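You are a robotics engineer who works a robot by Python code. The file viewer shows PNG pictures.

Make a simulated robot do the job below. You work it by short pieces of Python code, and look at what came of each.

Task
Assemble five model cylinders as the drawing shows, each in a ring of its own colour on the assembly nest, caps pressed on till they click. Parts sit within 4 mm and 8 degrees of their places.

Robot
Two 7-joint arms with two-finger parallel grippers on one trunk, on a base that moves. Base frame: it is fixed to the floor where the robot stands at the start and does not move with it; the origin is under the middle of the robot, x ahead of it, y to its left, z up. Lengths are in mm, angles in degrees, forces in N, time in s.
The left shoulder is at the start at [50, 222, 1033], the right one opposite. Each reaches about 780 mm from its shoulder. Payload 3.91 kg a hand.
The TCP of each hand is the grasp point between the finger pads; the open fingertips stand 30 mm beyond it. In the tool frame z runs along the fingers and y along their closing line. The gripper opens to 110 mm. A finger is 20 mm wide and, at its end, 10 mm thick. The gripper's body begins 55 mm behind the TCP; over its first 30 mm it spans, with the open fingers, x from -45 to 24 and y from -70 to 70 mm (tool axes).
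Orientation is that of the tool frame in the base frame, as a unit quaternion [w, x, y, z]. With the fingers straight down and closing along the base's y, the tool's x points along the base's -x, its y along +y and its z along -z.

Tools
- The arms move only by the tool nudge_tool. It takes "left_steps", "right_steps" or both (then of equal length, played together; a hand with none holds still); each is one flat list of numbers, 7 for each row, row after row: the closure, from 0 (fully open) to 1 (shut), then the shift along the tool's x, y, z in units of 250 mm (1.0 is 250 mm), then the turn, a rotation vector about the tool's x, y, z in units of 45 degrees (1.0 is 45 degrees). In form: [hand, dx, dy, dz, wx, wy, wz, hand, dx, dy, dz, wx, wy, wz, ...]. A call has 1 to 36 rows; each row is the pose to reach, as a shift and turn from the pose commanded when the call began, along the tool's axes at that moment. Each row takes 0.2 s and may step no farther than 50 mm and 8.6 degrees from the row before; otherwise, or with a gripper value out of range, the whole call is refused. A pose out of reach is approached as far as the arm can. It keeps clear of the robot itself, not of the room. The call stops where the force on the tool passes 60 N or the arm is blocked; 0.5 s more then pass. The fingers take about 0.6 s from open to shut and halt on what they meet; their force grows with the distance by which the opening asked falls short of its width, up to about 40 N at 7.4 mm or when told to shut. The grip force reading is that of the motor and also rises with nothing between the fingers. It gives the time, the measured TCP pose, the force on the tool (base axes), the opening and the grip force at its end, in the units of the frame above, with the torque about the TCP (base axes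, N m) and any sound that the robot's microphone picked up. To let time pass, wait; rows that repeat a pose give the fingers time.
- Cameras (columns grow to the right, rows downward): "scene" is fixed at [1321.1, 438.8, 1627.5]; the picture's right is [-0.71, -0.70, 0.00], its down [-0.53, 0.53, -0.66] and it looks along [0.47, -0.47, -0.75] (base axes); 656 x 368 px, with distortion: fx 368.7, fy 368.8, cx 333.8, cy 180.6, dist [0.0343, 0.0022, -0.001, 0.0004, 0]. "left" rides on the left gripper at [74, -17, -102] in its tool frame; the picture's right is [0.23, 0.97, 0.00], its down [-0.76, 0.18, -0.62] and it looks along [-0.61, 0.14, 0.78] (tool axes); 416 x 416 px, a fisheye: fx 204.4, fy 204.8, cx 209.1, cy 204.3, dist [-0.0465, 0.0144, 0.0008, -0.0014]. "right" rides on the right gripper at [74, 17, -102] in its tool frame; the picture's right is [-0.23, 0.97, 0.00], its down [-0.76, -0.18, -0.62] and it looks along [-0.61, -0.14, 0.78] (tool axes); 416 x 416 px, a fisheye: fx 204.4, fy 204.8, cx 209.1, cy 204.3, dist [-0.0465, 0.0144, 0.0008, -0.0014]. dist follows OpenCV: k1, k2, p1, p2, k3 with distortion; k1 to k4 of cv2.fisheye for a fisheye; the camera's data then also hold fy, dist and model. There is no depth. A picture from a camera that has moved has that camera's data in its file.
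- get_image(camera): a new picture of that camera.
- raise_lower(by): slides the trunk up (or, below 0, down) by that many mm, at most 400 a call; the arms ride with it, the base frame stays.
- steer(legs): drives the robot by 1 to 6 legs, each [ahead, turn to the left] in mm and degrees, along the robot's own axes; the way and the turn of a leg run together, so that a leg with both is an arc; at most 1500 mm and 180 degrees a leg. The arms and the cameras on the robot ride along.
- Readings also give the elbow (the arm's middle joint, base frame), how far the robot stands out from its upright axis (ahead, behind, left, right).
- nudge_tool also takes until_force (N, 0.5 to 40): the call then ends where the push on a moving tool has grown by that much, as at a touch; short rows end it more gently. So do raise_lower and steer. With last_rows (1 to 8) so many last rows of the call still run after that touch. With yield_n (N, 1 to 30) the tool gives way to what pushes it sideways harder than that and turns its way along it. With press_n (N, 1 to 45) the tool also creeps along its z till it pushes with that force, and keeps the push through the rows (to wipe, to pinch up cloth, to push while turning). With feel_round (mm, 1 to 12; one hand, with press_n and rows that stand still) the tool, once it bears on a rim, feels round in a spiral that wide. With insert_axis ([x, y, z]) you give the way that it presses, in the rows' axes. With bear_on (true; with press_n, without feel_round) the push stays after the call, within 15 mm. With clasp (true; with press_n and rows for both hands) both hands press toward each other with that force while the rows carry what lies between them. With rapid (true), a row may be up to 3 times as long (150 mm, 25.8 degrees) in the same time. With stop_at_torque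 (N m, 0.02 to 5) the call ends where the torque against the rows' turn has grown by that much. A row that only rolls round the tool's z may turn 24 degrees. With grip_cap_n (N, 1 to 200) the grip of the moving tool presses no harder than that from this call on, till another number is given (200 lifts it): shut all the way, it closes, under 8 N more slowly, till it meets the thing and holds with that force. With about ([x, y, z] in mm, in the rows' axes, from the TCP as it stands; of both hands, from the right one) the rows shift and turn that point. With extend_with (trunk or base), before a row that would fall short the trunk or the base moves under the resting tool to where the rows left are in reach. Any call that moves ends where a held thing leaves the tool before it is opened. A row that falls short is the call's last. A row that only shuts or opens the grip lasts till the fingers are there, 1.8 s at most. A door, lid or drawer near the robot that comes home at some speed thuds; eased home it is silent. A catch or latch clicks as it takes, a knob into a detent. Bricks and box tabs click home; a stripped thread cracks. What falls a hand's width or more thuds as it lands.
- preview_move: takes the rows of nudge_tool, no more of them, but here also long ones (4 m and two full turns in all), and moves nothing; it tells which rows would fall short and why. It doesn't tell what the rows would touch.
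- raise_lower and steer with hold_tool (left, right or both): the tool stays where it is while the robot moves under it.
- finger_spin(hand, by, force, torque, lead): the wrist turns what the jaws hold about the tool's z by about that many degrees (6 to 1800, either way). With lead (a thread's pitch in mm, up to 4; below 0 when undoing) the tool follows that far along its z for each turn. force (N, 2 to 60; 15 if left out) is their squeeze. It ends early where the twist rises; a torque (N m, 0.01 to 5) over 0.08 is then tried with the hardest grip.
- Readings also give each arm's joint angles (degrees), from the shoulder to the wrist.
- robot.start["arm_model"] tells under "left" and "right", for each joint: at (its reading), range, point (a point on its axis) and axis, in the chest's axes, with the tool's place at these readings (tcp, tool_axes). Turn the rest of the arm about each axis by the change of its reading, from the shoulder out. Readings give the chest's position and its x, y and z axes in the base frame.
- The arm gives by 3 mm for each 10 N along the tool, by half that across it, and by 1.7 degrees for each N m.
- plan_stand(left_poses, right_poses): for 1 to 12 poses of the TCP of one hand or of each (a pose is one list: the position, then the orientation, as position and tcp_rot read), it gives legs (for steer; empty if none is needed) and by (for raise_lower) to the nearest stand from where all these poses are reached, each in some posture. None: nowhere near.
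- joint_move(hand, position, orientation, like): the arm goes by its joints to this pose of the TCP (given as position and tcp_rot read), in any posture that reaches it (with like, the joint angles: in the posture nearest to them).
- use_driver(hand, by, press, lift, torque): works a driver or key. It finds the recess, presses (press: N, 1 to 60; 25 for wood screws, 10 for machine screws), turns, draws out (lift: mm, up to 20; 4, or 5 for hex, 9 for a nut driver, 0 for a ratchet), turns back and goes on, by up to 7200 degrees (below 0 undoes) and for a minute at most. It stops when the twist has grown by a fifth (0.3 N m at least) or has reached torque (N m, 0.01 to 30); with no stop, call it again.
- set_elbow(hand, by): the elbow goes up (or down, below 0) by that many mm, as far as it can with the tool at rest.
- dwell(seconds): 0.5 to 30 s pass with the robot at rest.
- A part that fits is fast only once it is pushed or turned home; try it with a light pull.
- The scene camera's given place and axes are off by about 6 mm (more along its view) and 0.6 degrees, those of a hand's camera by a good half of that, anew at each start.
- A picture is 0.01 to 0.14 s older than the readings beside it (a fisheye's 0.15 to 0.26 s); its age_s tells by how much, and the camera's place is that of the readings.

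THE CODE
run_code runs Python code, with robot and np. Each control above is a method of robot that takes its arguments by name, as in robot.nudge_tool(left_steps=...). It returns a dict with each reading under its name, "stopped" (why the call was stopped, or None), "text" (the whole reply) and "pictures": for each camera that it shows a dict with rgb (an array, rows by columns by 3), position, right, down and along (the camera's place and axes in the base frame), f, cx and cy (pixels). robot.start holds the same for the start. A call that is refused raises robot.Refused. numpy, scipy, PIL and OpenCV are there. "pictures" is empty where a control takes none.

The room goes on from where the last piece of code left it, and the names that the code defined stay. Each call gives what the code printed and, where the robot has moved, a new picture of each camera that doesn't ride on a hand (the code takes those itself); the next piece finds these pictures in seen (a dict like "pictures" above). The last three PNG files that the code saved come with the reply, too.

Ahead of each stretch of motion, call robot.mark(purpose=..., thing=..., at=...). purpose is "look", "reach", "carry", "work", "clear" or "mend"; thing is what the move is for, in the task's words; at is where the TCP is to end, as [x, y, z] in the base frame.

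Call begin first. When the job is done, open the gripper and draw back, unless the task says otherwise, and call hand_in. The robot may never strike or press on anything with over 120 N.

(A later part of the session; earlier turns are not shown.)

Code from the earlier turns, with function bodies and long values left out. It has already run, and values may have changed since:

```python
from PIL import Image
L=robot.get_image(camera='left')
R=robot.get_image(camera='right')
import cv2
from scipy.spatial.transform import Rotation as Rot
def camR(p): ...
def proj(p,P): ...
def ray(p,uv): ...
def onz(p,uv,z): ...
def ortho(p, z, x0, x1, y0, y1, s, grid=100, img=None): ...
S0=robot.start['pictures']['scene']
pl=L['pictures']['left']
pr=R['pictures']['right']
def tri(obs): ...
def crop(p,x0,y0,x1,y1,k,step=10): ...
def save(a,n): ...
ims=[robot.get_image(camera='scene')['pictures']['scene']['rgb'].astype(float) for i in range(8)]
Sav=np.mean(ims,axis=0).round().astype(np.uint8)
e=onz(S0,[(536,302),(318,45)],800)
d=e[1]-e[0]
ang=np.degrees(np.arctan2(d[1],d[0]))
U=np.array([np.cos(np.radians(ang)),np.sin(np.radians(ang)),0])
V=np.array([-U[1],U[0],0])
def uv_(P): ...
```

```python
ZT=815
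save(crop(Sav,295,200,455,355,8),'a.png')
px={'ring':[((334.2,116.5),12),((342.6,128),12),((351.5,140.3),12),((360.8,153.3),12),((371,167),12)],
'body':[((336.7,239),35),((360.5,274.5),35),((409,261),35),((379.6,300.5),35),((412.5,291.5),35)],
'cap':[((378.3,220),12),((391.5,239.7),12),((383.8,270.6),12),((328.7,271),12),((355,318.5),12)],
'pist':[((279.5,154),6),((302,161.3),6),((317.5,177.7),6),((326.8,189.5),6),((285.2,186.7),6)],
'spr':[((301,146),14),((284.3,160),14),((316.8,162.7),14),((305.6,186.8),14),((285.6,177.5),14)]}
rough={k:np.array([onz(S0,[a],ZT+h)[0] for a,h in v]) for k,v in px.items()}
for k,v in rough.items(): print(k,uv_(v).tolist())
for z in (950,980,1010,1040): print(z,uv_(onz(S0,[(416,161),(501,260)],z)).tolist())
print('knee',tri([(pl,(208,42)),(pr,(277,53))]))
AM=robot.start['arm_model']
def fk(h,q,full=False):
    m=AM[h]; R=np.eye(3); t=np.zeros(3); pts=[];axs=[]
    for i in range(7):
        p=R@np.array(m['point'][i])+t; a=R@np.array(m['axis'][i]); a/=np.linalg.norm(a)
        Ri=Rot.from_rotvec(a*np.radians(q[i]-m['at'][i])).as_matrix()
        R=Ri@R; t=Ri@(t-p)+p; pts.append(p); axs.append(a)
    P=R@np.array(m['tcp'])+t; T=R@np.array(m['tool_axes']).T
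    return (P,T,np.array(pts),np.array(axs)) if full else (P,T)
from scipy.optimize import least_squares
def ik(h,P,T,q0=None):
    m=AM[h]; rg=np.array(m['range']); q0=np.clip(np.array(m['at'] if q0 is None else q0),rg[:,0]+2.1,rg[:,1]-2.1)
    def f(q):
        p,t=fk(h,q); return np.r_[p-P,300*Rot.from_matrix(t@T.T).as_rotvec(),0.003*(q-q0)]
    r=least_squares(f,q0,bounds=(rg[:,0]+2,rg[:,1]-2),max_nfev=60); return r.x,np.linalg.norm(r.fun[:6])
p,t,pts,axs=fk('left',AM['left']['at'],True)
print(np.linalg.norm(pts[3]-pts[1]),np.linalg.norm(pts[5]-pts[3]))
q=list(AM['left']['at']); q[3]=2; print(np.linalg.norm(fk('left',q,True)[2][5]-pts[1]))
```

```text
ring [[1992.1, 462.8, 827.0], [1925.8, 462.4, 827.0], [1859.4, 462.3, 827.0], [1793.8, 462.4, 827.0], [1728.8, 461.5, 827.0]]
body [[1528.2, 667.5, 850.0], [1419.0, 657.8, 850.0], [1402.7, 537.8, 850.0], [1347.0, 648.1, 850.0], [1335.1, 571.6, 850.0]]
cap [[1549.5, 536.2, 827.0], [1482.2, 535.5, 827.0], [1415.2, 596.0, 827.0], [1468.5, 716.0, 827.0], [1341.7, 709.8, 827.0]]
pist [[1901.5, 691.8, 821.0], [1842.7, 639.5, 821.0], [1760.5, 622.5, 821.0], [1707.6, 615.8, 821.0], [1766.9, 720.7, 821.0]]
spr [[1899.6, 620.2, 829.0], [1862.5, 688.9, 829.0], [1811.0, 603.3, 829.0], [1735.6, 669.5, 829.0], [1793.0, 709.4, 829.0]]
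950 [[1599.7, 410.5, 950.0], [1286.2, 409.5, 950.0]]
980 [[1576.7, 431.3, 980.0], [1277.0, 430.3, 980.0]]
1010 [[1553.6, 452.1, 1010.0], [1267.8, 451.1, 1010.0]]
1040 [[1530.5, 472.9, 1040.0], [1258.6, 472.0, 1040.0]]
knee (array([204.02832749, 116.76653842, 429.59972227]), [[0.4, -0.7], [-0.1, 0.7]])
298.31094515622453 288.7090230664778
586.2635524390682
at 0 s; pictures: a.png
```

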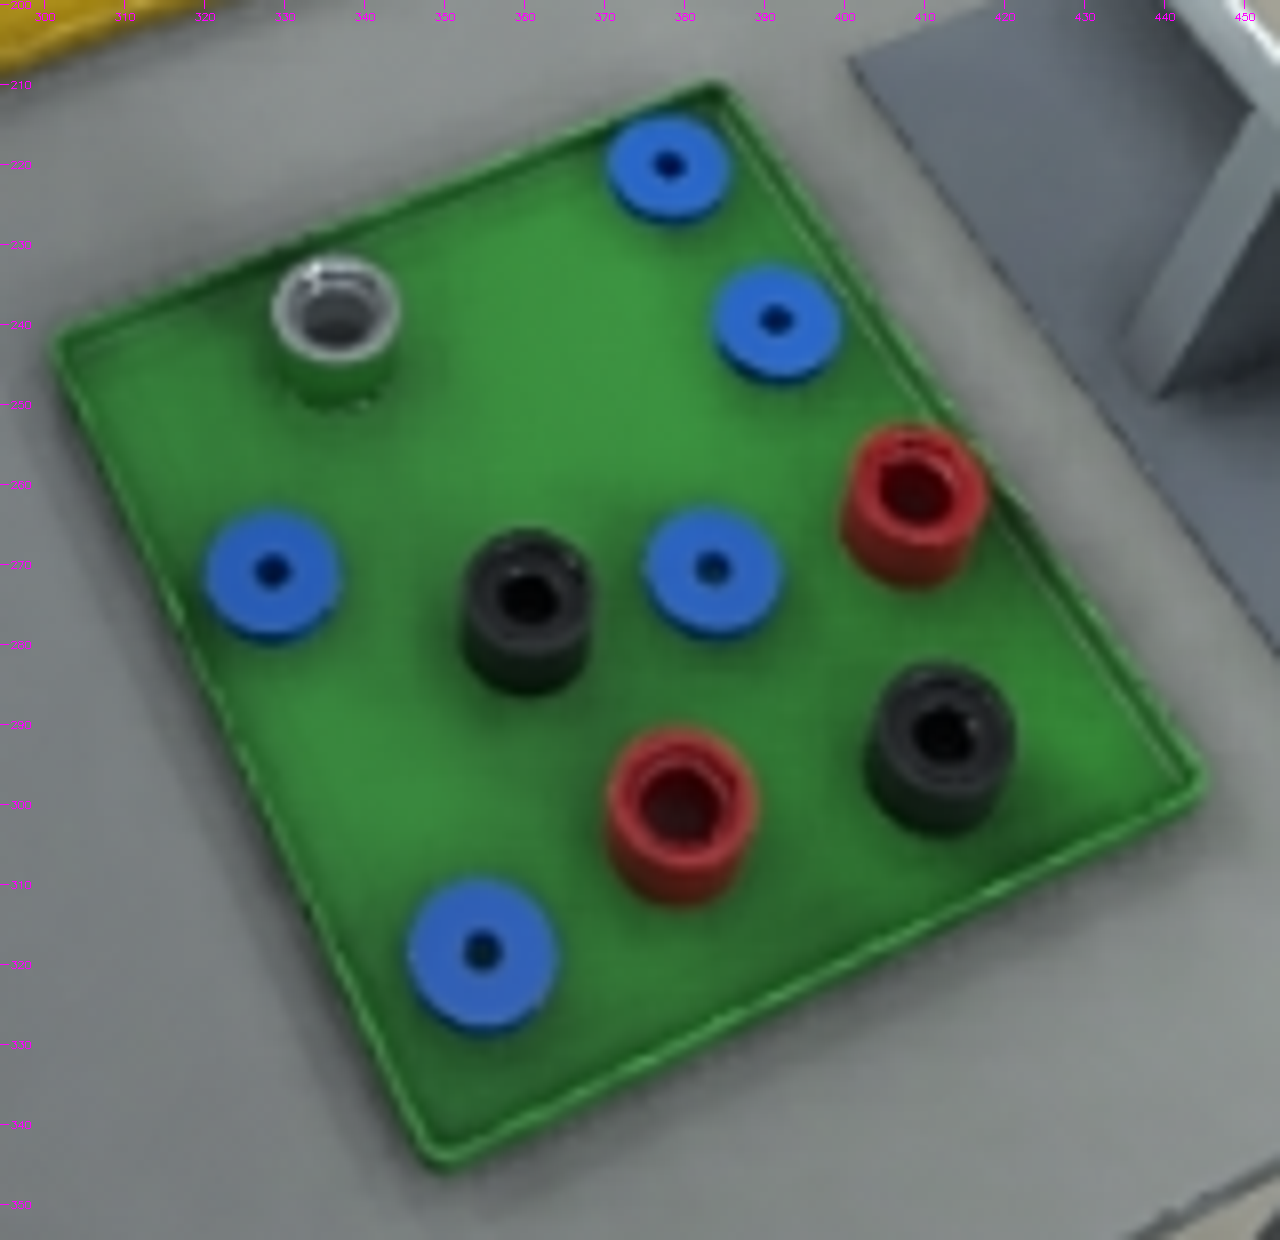

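```python
def Tdown(yaw,pitch=0):
    # tool frame, fingers down; yaw = direction (deg, base) the camera looks to, i.e. -x_tool; pitch tilts the fingers that way
    return (Rot.from_euler('z',yaw,degrees=True)*Rot.from_euler('y',-pitch,degrees=True)).as_matrix()@np.diag([-1.,1,-1])
def reach(h,stand,Puv,yaw_t,q0=None):
    u,v,hd,zc=stand; Rz=Rot.from_euler('z',hd,degrees=True).as_matrix()
    P=Rz.T@(np.array(Puv)-np.array([u,v,zc])); T=Tdown(yaw_t-hd)
    q,e=ik(h,P,T,q0); return q,e
np.set_printoptions(suppress=True,linewidth=170,precision=2)
Lset=[(1342,710,850),(1468,716,850),(1992,463,850),(1992,463,930),(1729,462,850),(1403,538,860),(1335,572,860)]
Rset=[(1767,721,860),(1901,692,860),(1708,616,860),(1729,462,880),(1992,463,880)]
for st in [(1780,140,90,1130),(1820,140,90,1130),(1780,140,82,1130),(1750,140,80,1130),(1780,110,75,1130),(1750,110,70,1130),(1780,170,85,1130)]:
    print(st)
    for h,S in (('left',Lset),('right',Rset)):
        o=[]
        for P in S:
            q,e=reach(h,st,P,st[2]); o.append((round(e),round(q[1]),round(q[3]),round(q[5])))
        print('   ',h,o)
```

```text
(1780, 140, 90, 1130)
    left [(31, 47, 54, 76), (0, 36, 53, 78), (17, -21, 70, 88), (17, -21, 73, 88), (0, 26, 119, 82), (0, 74, 105, 76), (0, 73, 88, 76)]
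    right [(0, -17, 13, 81), (0, 20, 64, 78), (0, -4, 61, 81), (0, 6, 105, 81), (0, 61, 131, 81)]
(1820, 140, 90, 1130)
    left [(51, 50, 55, 74), (0, 38, 49, 78), (0, -19, 75, 76), (0, -17, 78, 84), (0, 35, 123, 82), (0, 77, 100, 76), (7, 74, 83, 76)]
    right [(14, -21, 12, 81), (0, 13, 60, 78), (0, -14, 50, 79), (0, -2, 97, 80), (0, 53, 130, 82)]
(1780, 140, 82, 1130)
    left [(43, 63, 68, 73), (0, 51, 66, 77), (0, -17, 72, 78), (0, -16, 75, 83), (0, 36, 125, 82), (0, 88, 111, 75), (7, 85, 95, 73)]
    right [(28, -21, 19, 80), (0, 5, 49, 80), (0, -18, 47, 81), (0, -3, 98, 80), (0, 49, 124, 82)]
(1750, 140, 80, 1130)
    left [(32, 64, 70, 74), (0, 52, 70, 77), (0, -21, 64, 79), (0, -20, 67, 85), (0, 32, 123, 82), (0, 89, 115, 76), (0, 89, 100, 75)]
    right [(24, -21, 18, 81), (0, 5, 47, 81), (0, -14, 52, 80), (0, 1, 101, 81), (0, 52, 122, 81)]
(1780, 110, 75, 1130)
    left [(69, 70, 73, 68), (13, 59, 68, 76), (0, -7, 75, 79), (0, -6, 77, 85), (0, 45, 126, 80), (0, 95, 108, 75), (34, 97, 98, 67)]
    right [(79, -21, 27, 76), (16, -21, 8, 81), (40, -21, 45, 81), (0, -12, 85, 79), (0, 36, 110, 81)]
(1750, 110, 70, 1130)
    left [(66, 76, 79, 67), (10, 66, 74, 76), (0, -7, 71, 79), (0, -6, 74, 85), (0, 45, 126, 80), (0, 102, 114, 75), (33, 102, 105, 63)]
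    right [(89, -21, 30, 76), (29, -21, 11, 80), (46, -21, 47, 81), (0, -12, 85, 79), (0, 34, 105, 81)]
(1780, 170, 85, 1130)
    left [(25, 62, 69, 75), (0, 52, 73, 77), (0, -21, 74, 79), (0, -20, 77, 85), (0, 32, 128, 84), (0, 88, 115, 76), (0, 87, 99, 75)]
    right [(0, -16, 28, 81), (0, 16, 68, 78), (0, -9, 64, 81), (0, 0, 106, 81), (0, 57, 133, 82)]
at 0 s; pictures: none, as the robot has not moved
```

```python
def ik(h,P,T,q0=None,it=150):
    m=AM[h]; rg=np.array(m['range']); lo,hi=rg[:,0]+2,rg[:,1]-2
    q=np.clip(np.array(m['at'] if q0 is None else q0,float),lo,hi)
    for k in range(it):
        p,t,pts,axs=fk(h,q,True); e=np.r_[P-p,300*Rot.from_matrix(T@t.T).as_rotvec()]
        if np.linalg.norm(e)<0.05: break
        J=np.vstack([np.cross(axs,p-pts).T,300*axs.T])*np.pi/180
        free=np.ones(7,bool)
        for _ in range(4):
            Jf=J*free; dq=Jf.T@np.linalg.solve(Jf@Jf.T+0.05*np.eye(6),e)
            bad=((q<=lo+1e-6)&(dq<0))|((q>=hi-1e-6)&(dq>0))
            if not bad.any(): break
            free&=~bad
        dq*=min(1,8/max(np.abs(dq).max(),1e-9)); q=np.clip(q+dq,lo,hi)
    return q,np.linalg.norm(e)
for st in [(1780,140,90,1130),(1810,140,90,1130),(1780,140,84,1130),(1780,110,84,1130),(1780,170,85,1130)]:
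    print(st)
    for h,S in (('left',Lset),('right',Rset)):
        o=[]
        for P in S:
            q,e=reach(h,st,P,st[2]); o.append((round(e),round(q[1]),round(q[3]),round(q[5])))
        print('   ',h,o)
print(reach('left',(1780,140,90,1130),(1342,710,850),90))
```

```text
(1780, 140, 90, 1130)
    left [(32, 47, 54, 78), (0, 36, 53, 79), (20, -21, 69, 91), (20, -21, 72, 86), (0, 26, 119, 79), (0, 75, 105, 77), (0, 73, 88, 77)]
    right [(0, -17, 14, 82), (0, 20, 64, 82), (0, -4, 61, 80), (0, 5, 105, 78), (0, 61, 131, 83)]
(1810, 140, 90, 1130)
    left [(47, 50, 54, 76), (0, 37, 50, 79), (0, -20, 73, 78), (0, -19, 75, 83), (0, 32, 122, 79), (0, 77, 101, 77), (1, 74, 83, 76)]
    right [(10, -21, 11, 82), (0, 15, 61, 81), (0, -11, 53, 80), (0, -1, 99, 78), (0, 55, 130, 83)]
(1780, 140, 84, 1130)
    left [(40, 59, 64, 75), (0, 48, 63, 78), (0, -19, 70, 78), (0, -18, 73, 84), (0, 33, 124, 80), (0, 85, 109, 76), (1, 83, 93, 75)]
    right [(20, -21, 16, 81), (0, 9, 53, 82), (0, -14, 51, 80), (0, -1, 99, 77), (0, 52, 126, 83)]
(1780, 110, 84, 1130)
    left [(53, 55, 58, 74), (2, 41, 50, 79), (0, -19, 64, 79), (0, -18, 67, 85), (0, 33, 118, 79), (0, 80, 102, 76), (7, 78, 87, 75)]
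    right [(43, -21, 14, 79), (0, 0, 35, 82), (0, -20, 35, 81), (0, -1, 93, 78), (0, 49, 119, 83)]
(1780, 170, 85, 1130)
    left [(25, 62, 69, 76), (0, 52, 73, 78), (0, -21, 74, 79), (0, -20, 77, 83), (0, 31, 128, 80), (0, 88, 115, 76), (0, 87, 99, 75)]
    right [(0, -16, 28, 82), (0, 16, 68, 81), (0, -9, 64, 79), (0, -1, 106, 76), (0, 57, 133, 83)]
(array([  80.23,   47.44,  -90.52,   53.68,  -93.59,   78.08, -170.  ]), np.float64(31.761094825175338))
at 0 s; pictures: none, as the robot has not moved
```

```python
def sh(h,st):
    u,v,hd,zc=st; a=np.radians(hd); s=222 if h=='left' else -222
    return np.array([u+50*np.cos(a)-s*np.sin(a),v+50*np.sin(a)+s*np.cos(a)])
for st in [(1780,140,90,1130),(1795,140,90,1130),(1795,120,90,1130),(1790,140,87,1130),(1780,160,87,1130),(1795,160,90,1130)]:
    print(st)
    for h,S in (('left',Lset),('right',Rset)):
        o=[]
        for P in S:
            d=np.array(P[:2])-sh(h,st); yw=np.degrees(np.arctan2(d[1],d[0]))
            q,e=reach(h,st,P,yw); o.append((round(e),round(q[1]),round(q[3]),round(q[6])))
        print('   ',h,o)
```

```text
(1780, 140, 90, 1130)
    left [(0, 40, 35, -162), (0, 36, 53, -152), (19, -21, 70, -145), (19, -21, 72, -144), (0, 26, 119, -118), (0, 75, 105, -125), (0, 73, 88, -134)]
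    right [(2, -14, 19, -170), (0, 20, 64, -147), (0, -4, 61, -148), (0, 6, 105, -126), (0, 61, 131, -112)]
(1795, 140, 90, 1130)
    left [(0, 38, 30, -165), (0, 37, 52, -153), (5, -21, 70, -146), (4, -21, 72, -143), (0, 29, 120, -117), (0, 76, 103, -126), (0, 73, 86, -136)]
    right [(7, -16, 19, -170), (0, 18, 62, -148), (0, -7, 58, -150), (0, 3, 102, -127), (0, 58, 131, -112)]
(1795, 120, 90, 1130)
    left [(8, 32, 19, -170), (0, 31, 41, -159), (6, -21, 66, -148), (5, -21, 69, -145), (0, 29, 116, -119), (0, 72, 98, -129), (0, 69, 80, -138)]
    right [(22, -16, 18, -170), (0, 14, 54, -152), (0, -10, 49, -155), (0, 3, 98, -129), (0, 57, 126, -114)]
(1790, 140, 87, 1130)
    left [(0, 46, 40, -160), (0, 42, 58, -150), (0, -21, 70, -144), (0, -20, 73, -143), (0, 32, 122, -116), (0, 81, 106, -124), (0, 78, 89, -134)]
    right [(15, -18, 18, -170), (0, 13, 58, -150), (0, -11, 54, -152), (0, 1, 100, -128), (0, 55, 128, -113)]
(1780, 160, 87, 1130)
    left [(0, 53, 53, -153), (0, 46, 67, -145), (3, -21, 71, -145), (3, -21, 74, -142), (0, 29, 125, -114), (0, 83, 112, -121), (0, 82, 95, -130)]
    right [(0, -14, 26, -167), (0, 18, 67, -146), (0, -7, 64, -147), (0, 2, 106, -125), (0, 59, 133, -111)]
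(1795, 160, 90, 1130)
    left [(0, 46, 44, -157), (0, 42, 61, -148), (4, -21, 73, -145), (5, -21, 76, -142), (0, 29, 124, -115), (0, 79, 108, -123), (0, 77, 91, -133)]
    right [(0, -10, 31, -164), (0, 21, 70, -144), (0, -5, 65, -147), (0, 3, 105, -126), (0, 60, 135, -110)]
at 0 s; pictures: none, as the robot has not moved
```

```python
def W(u,v,z=0): return U*u+V*v+np.array([0,0,z])
def show(r,keys=('time','left_position','right_position','left_contact_force','right_contact_force','robot x, y, heading','chest position')):
    print('stopped:',r['stopped']); print({k:r[k] for k in keys if k in r})
def pose_uv(r):
    x,y,h=r['robot x, y, heading']; return np.array([x*U[0]+y*U[1],x*V[0]+y*V[1],h-ang])
robot.mark(purpose='reach',thing='table with the cylinder parts',at=W(1641,270,1000).round().tolist())
r=robot.steer(legs=[[150,-48],[1460,27.4]])
print(r['text']); print(pose_uv(r))
```

```text
time: 9.4
left_position: [1736.0, -854.1, 1000.2]
left_tcp_rot: [0.001, 0.176, 0.984, 0.0]
left_contact_force: [0.0, 0.3, 0.9]
left_torque: [-0.01, 0.0, 0.0]
left_grip_width: 110.0
left_finger_force: 0.1
left_joint angles: [109.5, 44.1, -82.0, 111.5, -68.5, 104.4, -108.8]
left_elbow: [1723.1, -575.3, 1111.0]
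right_position: [1558.2, -1130.5, 1101.0]
right_tcp_rot: [0.0, 0.178, 0.984, 0.0]
right_contact_force: [0.3, 0.4, 0.2]
right_torque: [-0.06, -0.05, 0.01]
right_grip_width: 109.8
right_finger_force: 0.1
right_joint angles: [120.9, 42.9, -71.9, 110.9, -51.3, 115.2, -99.2]
right_elbow: [1419.6, -1343.1, 1159.1]
trunk travel left (down, up): [-275.0, 207.0]
robot x, y, heading: [1335.1, -870.9, -20.6]
stands out: [416.0, 293.0, 477.0, 477.0]
chest position: [1332.5, -874.1, 1033.5]
chest axes: [[0.9373, -0.3485, 0.0003], [0.3485, 0.9373, 0.0001], [-0.0003, 0.0, 1.0]]
[1557.57 -339.04    0.24]
at 9 s; pictures: scene
```

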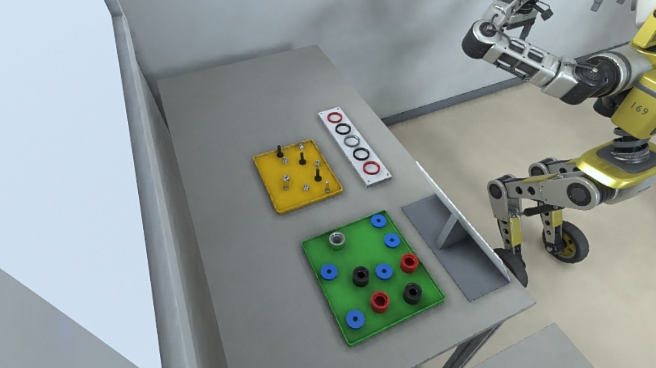

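```python
S1=seen['scene']
o=crop(S1,440,0,656,300,4,20)
c0=np.array([1332.5,-874.1,0]); ax=np.array(r['chest axes'])
def rp(a,l,z): return c0+ax[0]*a+ax[1]*l+np.array([0,0,z])
for z in (430,600,700,800,900,1033):
    for a in (0,100,200):
        uv=proj(S1,rp(a,0,z))[0]; c=(int((uv[0]-440+.5)*4),int((uv[1]+.5)*4)); cv2.circle(o,c,3,(255,0,0),-1); cv2.putText(o,f'{a},{z}',(c[0]+4,c[1]),0,0.4,(255,0,0),1)
save(o,'a.png')
L=robot.get_image(camera='left'); R=robot.get_image(camera='right')
save(np.hstack([crop(L['pictures']['left'],0,0,416,416,2,0),crop(R['pictures']['right'],0,0,416,416,2,0)]),'b.png')
```

```text
at 9 s; pictures: a.png, b.png
```

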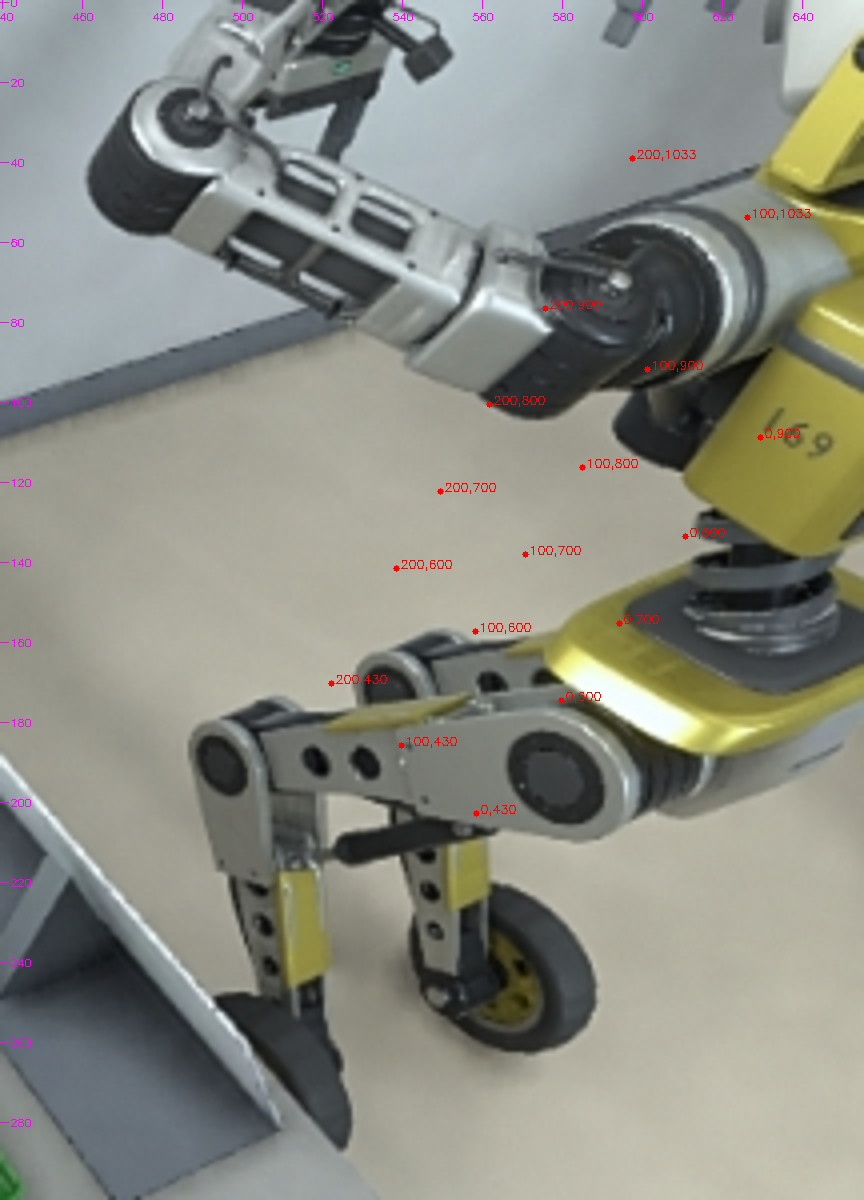

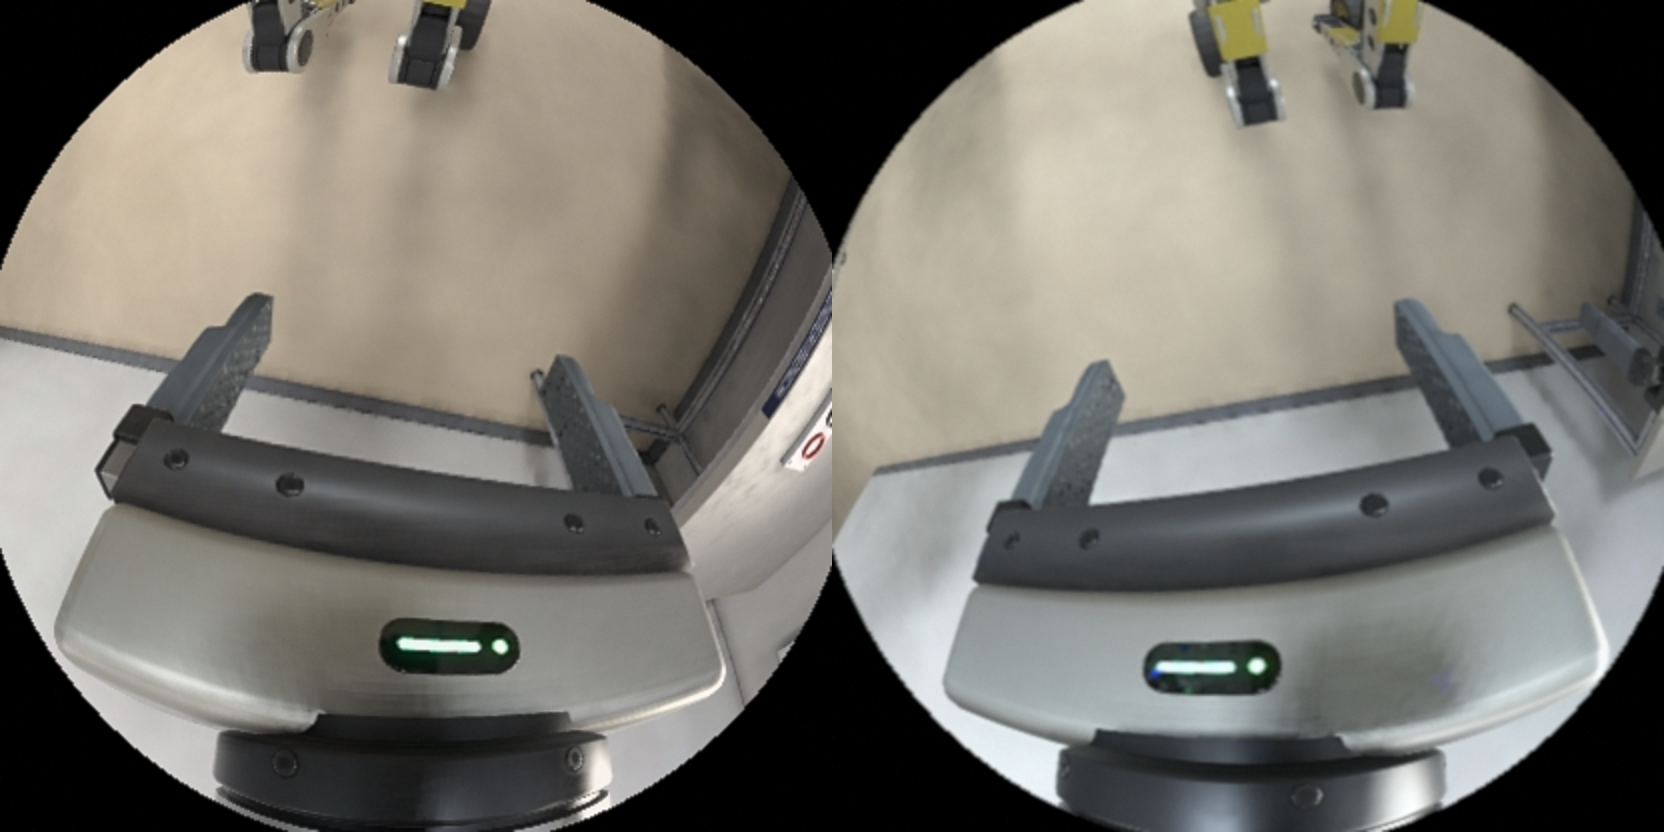

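```python
print(proj(S1,[rp(50,-222,1033),rp(50,-222,980),[1419.6,-1343.1,1159.1]]))
for st in [(1805,180,89,1130),(1815,180,90,1130),(1800,195,88,1130),(1820,195,90,1130)]:
    print(st)
    for h,S in (('left',Lset),('right',Rset)):
        o=[]
        for P in S:
            d=np.array(P[:2])-sh(h,st); yw=np.degrees(np.arctan2(d[1],d[0]))
            q,e=reach(h,st,P,yw); o.append((round(e),round(q[1]),round(q[3]),round(q[6])))
        print('   ',h,o)
```

```text
[[695.09  44.02]
 [682.02  60.16]
 [703.23 -34.65]]
(1805, 180, 89, 1130)
    left [(0, 54, 53, -153), (0, 48, 70, -144), (0, -21, 79, -139), (0, -20, 82, -138), (0, 32, 130, -112), (0, 85, 112, -121), (0, 83, 94, -131)]
    right [(0, -9, 39, -160), (0, 21, 75, -141), (0, -7, 67, -146), (0, -1, 106, -125), (0, 57, 138, -108)]
(1815, 180, 90, 1130)
    left [(0, 51, 49, -155), (0, 47, 67, -145), (0, -20, 81, -138), (0, -19, 84, -137), (0, 33, 130, -112), (0, 84, 110, -122), (0, 81, 92, -132)]
    right [(0, -10, 38, -160), (0, 21, 75, -141), (0, -8, 66, -146), (0, -2, 104, -126), (0, 56, 139, -108)]
(1800, 195, 88, 1130)
    left [(0, 59, 62, -148), (0, 53, 76, -140), (0, -21, 81, -138), (0, -20, 84, -137), (0, 32, 133, -110), (0, 89, 116, -119), (0, 87, 99, -128)]
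    right [(0, -7, 47, -156), (0, 22, 79, -139), (0, -7, 71, -143), (0, -2, 108, -124), (0, 58, 140, -107)]
(1820, 195, 90, 1130)
    left [(0, 55, 55, -152), (0, 51, 72, -143), (0, -19, 85, -136), (0, -18, 88, -135), (0, 34, 133, -110), (0, 87, 112, -121), (0, 84, 94, -131)]
    right [(0, -7, 45, -157), (0, 22, 80, -139), (0, -8, 69, -144), (0, -4, 106, -125), (0, 56, 141, -106)]
at 9 s; pictures: none, as the robot has not moved
```

```python
robot.mark(purpose='reach',thing='table with the cylinder parts',at=W(1661,295,1000).round().tolist())
r=robot.steer(legs=[[413,89.8]])
print(r['text']); print(pose_uv(r))
L=robot.get_image(camera='left'); R=robot.get_image(camera='right')
save(np.hstack([crop(L['pictures']['left'],0,0,416,416,2,0),crop(R['pictures']['right'],0,0,416,416,2,0)]),'b.png')
```

```text
time: 14.0
left_position: [1646.9, -314.2, 1001.0]
left_tcp_rot: [-0.001, -0.575, 0.818, 0.0]
left_contact_force: [-0.6, -0.4, -0.7]
left_torque: [-0.03, -0.03, 0.01]
left_grip_width: 110.0
left_finger_force: 0.0
left_joint angles: [109.4, 44.1, -81.9, 111.5, -68.5, 104.4, -108.8]
left_elbow: [1368.9, -327.8, 1111.8]
right_position: [1924.3, -488.0, 1101.1]
right_tcp_rot: [0.001, -0.574, 0.819, 0.0]
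right_contact_force: [-0.3, 0.6, 0.2]
right_torque: [-0.04, 0.0, 0.03]
right_grip_width: 109.8
right_finger_force: 0.0
right_joint angles: [120.9, 42.9, -71.8, 111.0, -51.3, 115.1, -99.1]
right_elbow: [2137.9, -625.8, 1157.2]
trunk travel left (down, up): [-275.0, 207.0]
robot x, y, heading: [1667.2, -719.8, 70.0]
stands out: [416.0, 293.0, 477.0, 477.0]
chest position: [1669.5, -718.0, 1032.9]
chest axes: [[0.3403, 0.9403, 0.0], [-0.9403, 0.3403, 0.0], [0.0, 0.0, 1.0]]
cut short: leg 1
[1814.2   -79.69   90.84]
at 14 s; pictures: scene, b.png
```

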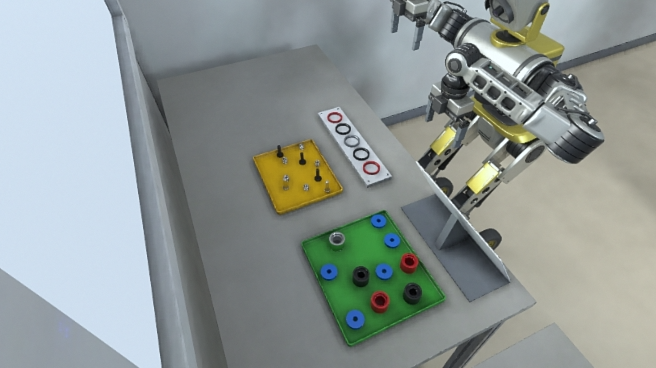

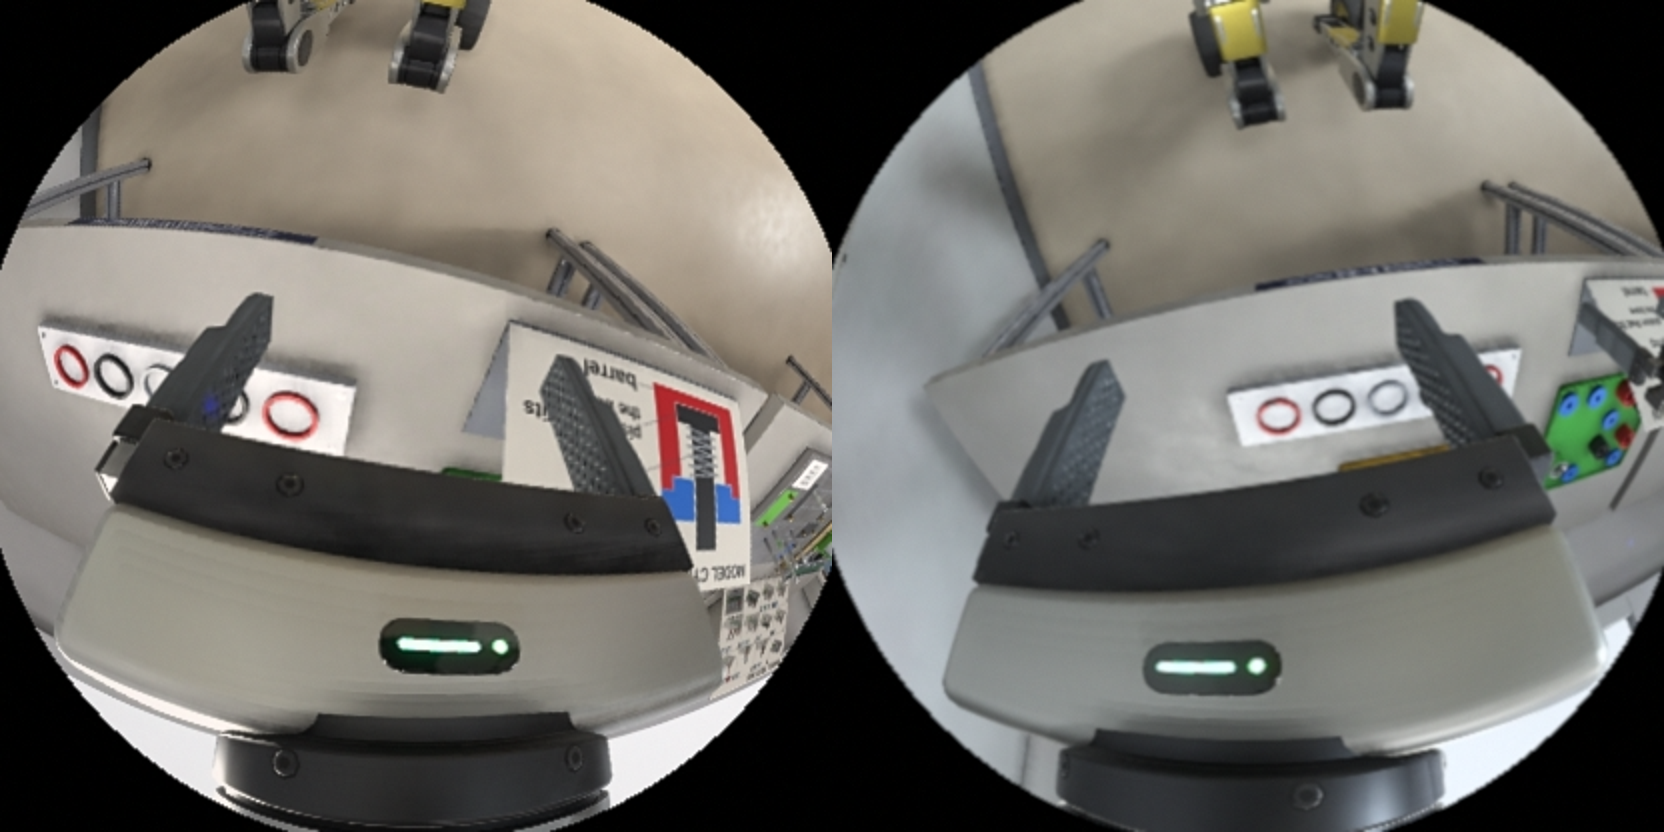

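```python
print(r['stopped'])
pl=L['pictures']['left']; pr=R['pictures']['right']; PICS={'l1':pl,'r1':pr}
for nm,obs in {'ring0':[(S0,(334.2,116.5)),(pl,(35.5,183.5)),(pr,(223,207.5))],'ring1':[(S0,(342.6,128)),(pl,(56.5,187.5)),(pr,(250.5,203))],'ring4':[(S0,(371,167)),(pl,(145,206.5))],
  'drawBR':[(S0,(435,193.5)),(pl,(255,161)),(pr,(377,140))],'drawTL':[(S0,(501,260)),(pl,(375,291))]}.items():
    X,e=tri(obs); print(nm,uv_(X),e)
ST={}
def quat2T(q): return Rot.from_quat([q[1],q[2],q[3],q[0]]).as_matrix()
def T2quat(T): x=Rot.from_matrix(T).as_quat(); return [x[3],x[0],x[1],x[2]]
def upd(r):
    for h in ('left','right'):
        if h+'_position' in r:
            s=ST.setdefault(h,{'g':0.0}); s['P']=np.array(r[h+'_position'],float); s['T']=quat2T(r[h+'_tcp_rot']); s['q']=r.get(h+'_joint angles',s.get('q'))
    ST['r']=r; return r
upd(r)
def TT(yaw,pitch=0): return Tdown(yaw+ang,pitch)   # yaw in table axes
def yawof(T): d=-T[:,0]; return np.degrees(np.arctan2(d@V,d@U))
def gr(w): return float(np.clip(1-w/110,0,1))
def path(h,wps,vmax=42,wmax=7.5,blend=40,acc=16,endv=5,P0=None,T0=None):
    """wps: (P,T or None,opening or None); rounded corners, eased speed; list of (P,T,g) rows"""
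    P=[ST[h]['P'] if P0 is None else P0]; Ts=[ST[h]['T'] if T0 is None else T0]; G=[ST[h]['g']]
    for p,t,w in wps:
        P.append(np.array(p,float)); Ts.append(Ts[-1] if t is None else t); G.append(G[-1] if w is None else gr(w))
    rv=[Rot.from_matrix(t@Ts[0].T).as_rotvec() for t in Ts]
    k=vmax/np.radians(wmax)
    X=np.array([np.r_[p,k*v,g] for p,v,g in zip(P,rv,G)])
    def ln(a,b): return max(np.linalg.norm((a-b)[:3]),np.linalg.norm((a-b)[3:6]),1e-6)
    D=[X[0]]
    bl=blend if hasattr(blend,'__len__') else [blend]*len(X)
    for i in range(1,len(X)-1):
        la,lb=ln(X[i],X[i-1]),ln(X[i+1],X[i])
        a=X[i]+(X[i-1]-X[i])*min(bl[i-1]/la,1 if i==1 else 0.5); b=X[i]+(X[i+1]-X[i])*min(bl[i-1]/lb,1 if i==len(X)-2 else 0.5)
        for t in np.linspace(0,1,15): D.append((1-t)**2*a+2*t*(1-t)*X[i]+t*t*b)
    D.append(X[-1]); D=np.array(D)
    s=np.r_[0,np.cumsum([ln(D[i],D[i+1]) for i in range(len(D)-1)])]; Lt=s[-1]
    ss=np.linspace(0,Lt,400); vv=np.minimum(vmax,np.minimum(np.sqrt(36+2*acc*ss),np.sqrt(endv**2+2*acc*0.7*(Lt-ss))))
    tt=np.r_[0,np.cumsum(np.diff(ss)/(0.5*(vv[1:]+vv[:-1])))]; n=max(1,int(np.ceil(tt[-1])))
    sr=np.interp(np.linspace(0,tt[-1],n+1)[1:],tt,ss)
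    Y=np.array([np.interp(sr,s,D[:,j]) for j in range(7)]).T
    return [(y[:3],Rot.from_rotvec(y[3:6]/k).as_matrix()@Ts[0],y[6]) for y in Y]
def rows(h,pl_,P0=None,T0=None):
    P0=ST[h]['P'] if P0 is None else P0; T0=ST[h]['T'] if T0 is None else T0; o=[]
    for p,t,g in pl_:
        o+= [float(np.clip(g,0,1))]+list(T0.T@(p-P0)/250)+list(Rot.from_matrix(T0.T@t).as_rotvec()/np.radians(45))
    return [float(x) for x in o]
def prev(h,pl_): return robot.preview_move(**{h+'_steps':rows(h,pl_)})['text']
pth=path('left',[(W(1450,335,1035),TT(88,25),None)])
print(len(pth),prev('left',pth))
```

```text
None
ring0 [[1991.6  462.2  829.5]] [[0.2, -0.5], [1.2, -0.3], [-0.5, 0.6]]
ring1 [[1925.5  461.6  829.1]] [[0.3, -0.5], [1.2, 0.3], [-0.7, 0.1]]
ring4 [[1728.6  462.   827.8]] [[-0.1, -0.1], [0.2, -0.1]]
drawBR [[1566.4  337.5  820.5]] [[1.8, -0.3], [0.8, 2.2], [-1.8, 0.1]]
drawTL [[1271.2  437.3  994.7]] [[1.8, -0.1], [-1.3, 0.3]]
8 every row is in reach
at 14 s; pictures: scene
```

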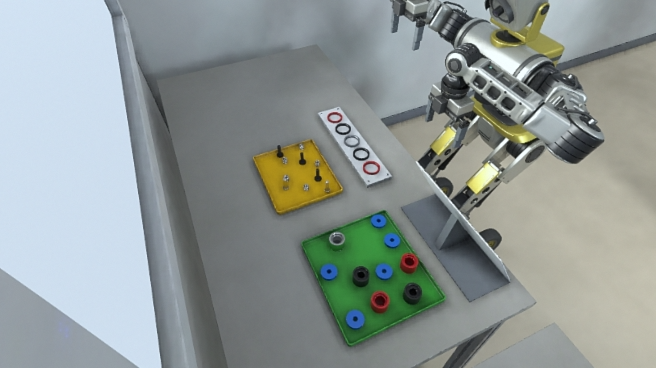

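```python
MOUNT={}
for h,p in (('left',pl),('right',pr)):
    T=ST[h]['T']; MOUNT[h]=(T.T@(p['position']-ST[h]['P']),camR(p)@T); print(MOUNT[h])
def cam_at(h,P,T,base=None):
    c=dict(base if base is not None else (pl if h=='left' else pr)); m,Rm=MOUNT[h]; Rw=Rm@T.T
    c['position']=P+T@m; c['right'],c['down'],c['along']=Rw; return c
cn=[W(1271,437,995),W(1568,437,995),W(1568,338,820),W(1271,338,820)]
tgt=(W(1450,345,1035),TT(86,27))
print(proj(cam_at('left',*tgt),cn))
def mv(h,wps,**kw):
    pk={k:kw.pop(k) for k in list(kw) if k in('vmax','wmax','blend','acc','endv','P0','T0')}
    pth=path(h,wps,**pk); r=robot.nudge_tool(**{h+'_steps':rows(h,pth,pk.get('P0'),pk.get('T0'))},**kw); upd(r); ST[h]['g']=pth[-1][2]
    print(h,'rows',len(pth),'stopped',r['stopped'],'at',uv_(ST[h]['P'])[0],'err',(ST[h]['P']-pth[-1][0]).round(1),'F',r[h+'_contact_force'],'w',r[h+'_grip_width'],'gf',r[h+'_finger_force'],'t',r['time'])
    extra=[l for l in r['text'].split('\n') if not l.startswith(('time','left_','right_','trunk travel','robot x','stands out','chest'))]
    if extra: print(extra)
    return r
def pic(h,name=None):
    p=robot.get_image(camera=h)['pictures'][h]
    if h!='scene': p['P']=ST[h]['P'].copy(); p['T']=ST[h]['T'].copy(); p['hand']=h
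    if name: PICS[name]=p
    return p
robot.mark(purpose='look',thing='drawing',at=tgt[0].round().tolist())
mv('left',[(tgt[0],tgt[1],None)])
p=pic('left','draw')
save(np.rot90(crop(p,0,0,416,300,4,0),2).copy(),'a.png')
```

```text
(array([  75.5 ,  -19.13, -100.1 ]), array([[ 0.23,  0.97,  0.  ],
       [-0.76,  0.18, -0.63],
       [-0.61,  0.14,  0.78]]))
(array([  75.01,   14.72, -102.44]), array([[-0.23,  0.97, -0.  ],
       [-0.76, -0.18, -0.62],
       [-0.61, -0.14,  0.78]]))
[[332.72 223.24]
 [105.78 188.68]
 [142.56  45.95]
 [340.61  92.  ]]
left rows 8 stopped None at [1449.4  345.5 1034.6] err [-0.4  0.6 -0.4] F [-0.5, -0.1, 0.3] w 110.0 gf 0.0 t 16.1
["left joints allow a turn about the tool's z of: [20.0, -320.0]"]
at 16 s; pictures: scene, a.png
```

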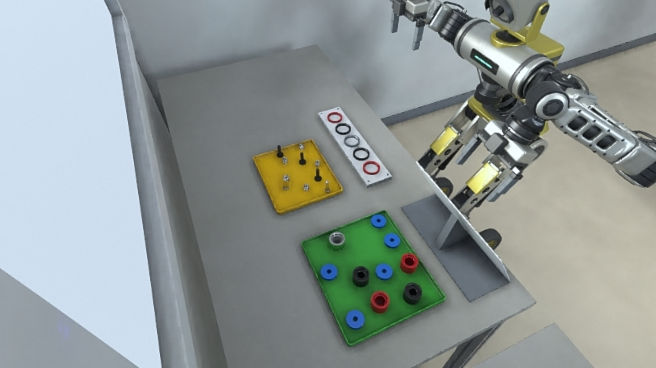

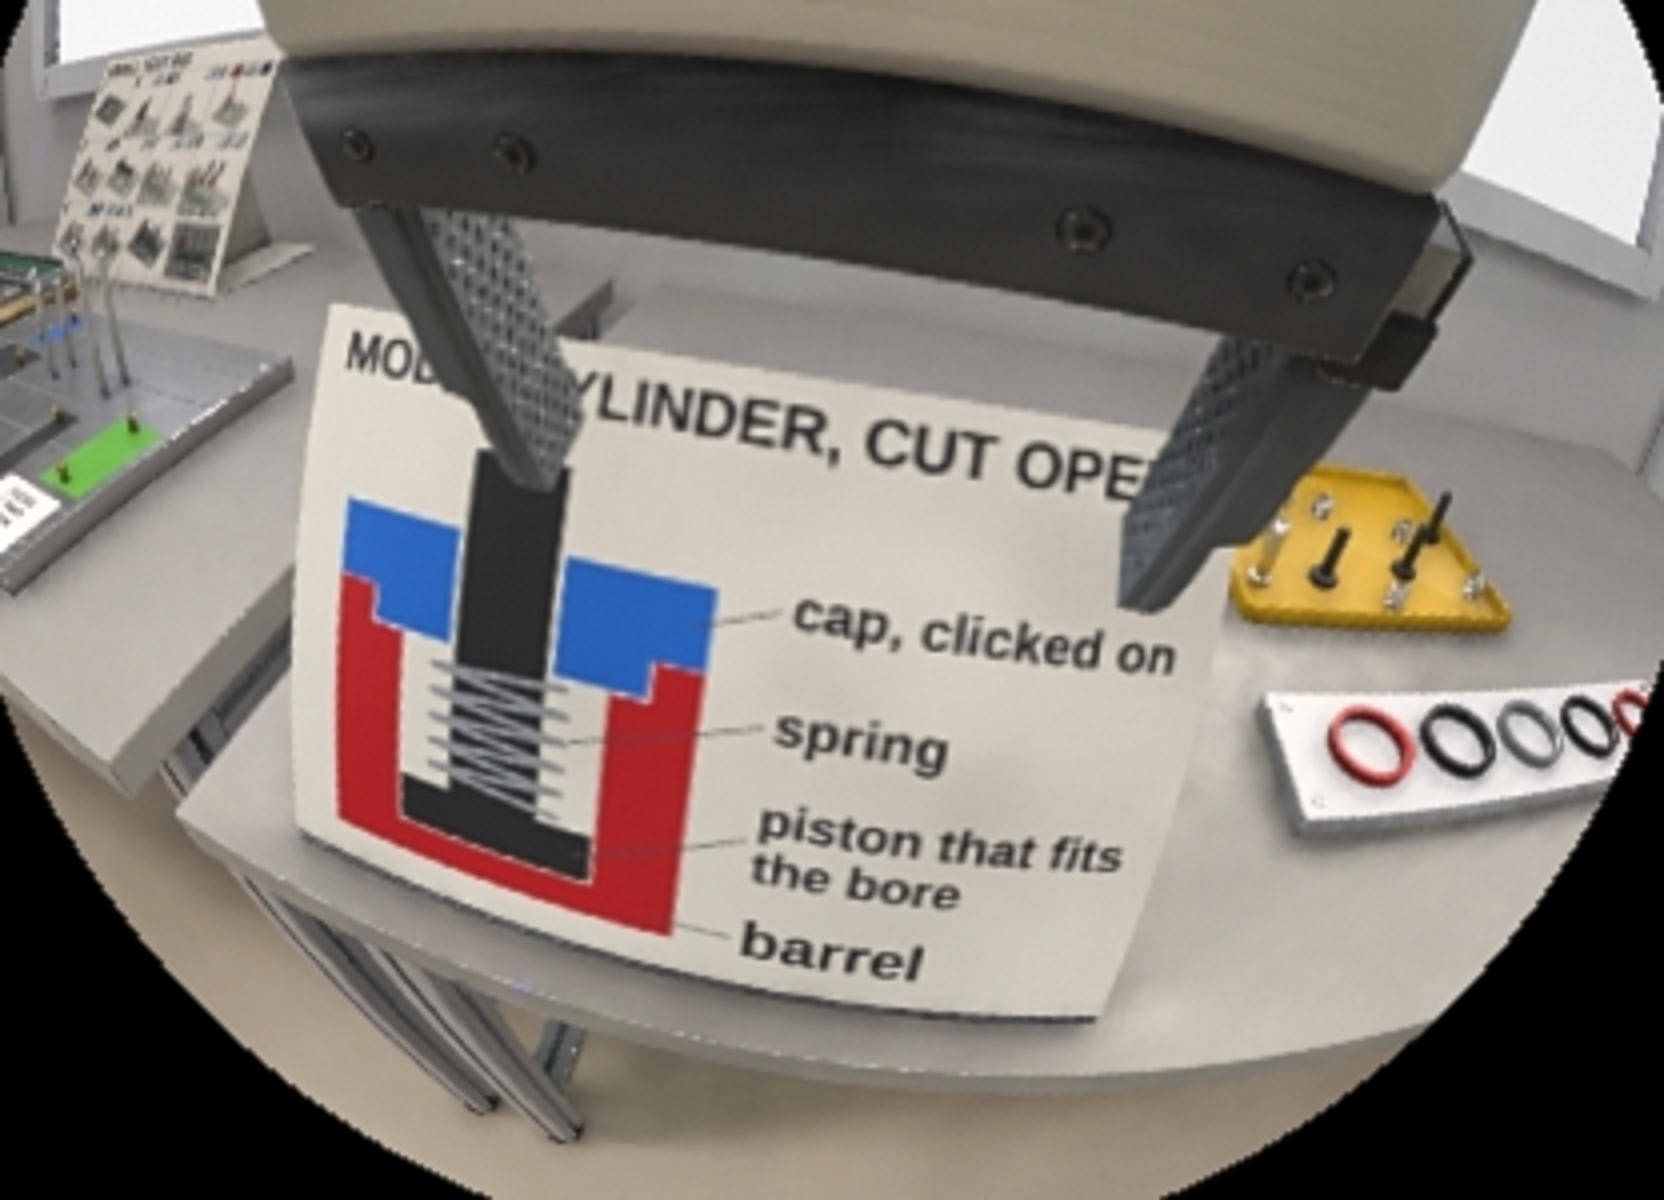

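```python
def plane_view(p,O,A,B,a0,a1,b0,b1,s,img=None):
    aa=np.arange(a0,a1,s); bb=np.arange(b1,b0,-s); Bm,Am=np.meshgrid(bb,aa,indexing='ij')
    uv=proj(p,O+Am.reshape(-1,1)*A+Bm.reshape(-1,1)*B).astype(np.float32)
    return cv2.remap(p['rgb'] if img is None else img,uv[:,0].reshape(Am.shape),uv[:,1].reshape(Am.shape),cv2.INTER_CUBIC)
ps=[pic('left') for i in range(6)]
for q_ in ps[:3]: print(q_['position'],q_['right'],q_['down'],q_['along'])
print(ST['left']['P'],ST['left']['T'], ST['left']['T'].T@(p['position']-ST['left']['P']), camR(p)@ST['left']['T'])
av=np.mean([q_['rgb'] for q_ in ps],axis=0).round().astype(np.uint8)
Bv=W(0,99.5,174.5); Bv/=np.linalg.norm(Bv)
o=np.ascontiguousarray(plane_view(p,W(1271,337.5,820.5),U,Bv,-10,160,-10,210,0.2,av))
for b in range(0,210,10): cv2.line(o,(0,int((210-b)*5)),(10,int((210-b)*5)),(255,0,255),1); cv2.putText(o,str(b),(12,int((210-b)*5)+4),0,0.4,(255,0,255),1)
for a in range(0,160,10): cv2.line(o,(int((a+10)*5),0),(int((a+10)*5),10),(255,0,255),1); cv2.putText(o,str(a),(int((a+10)*5)-8,22),0,0.4,(255,0,255),1)
save(o,'a.png')
save(np.rot90(crop(av,0,70,130,200,10,0),2).copy(),'b.png')
```

```text
[1446.6 -303.4 1091.7] [-0.97  0.23 -0.11] [0.   0.44 0.9 ] [ 0.25  0.87 -0.42]
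[1446.6 -303.4 1091.7] [-0.97  0.23 -0.11] [0.   0.44 0.9 ] [ 0.25  0.87 -0.42]
[1446.6 -303.4 1091.7] [-0.97  0.23 -0.11] [0.   0.44 0.9 ] [ 0.25  0.87 -0.42]
[1477.5 -192.7 1034.6] [[-0.38 -0.91  0.19]
 [-0.81  0.42  0.41]
 [-0.46 -0.   -0.89]] [  74.95  -19.   -102.43] [[ 0.23  0.97  0.  ]
 [-0.76  0.18 -0.62]
 [-0.6   0.14  0.78]]
at 16 s; pictures: a.png, b.png
```

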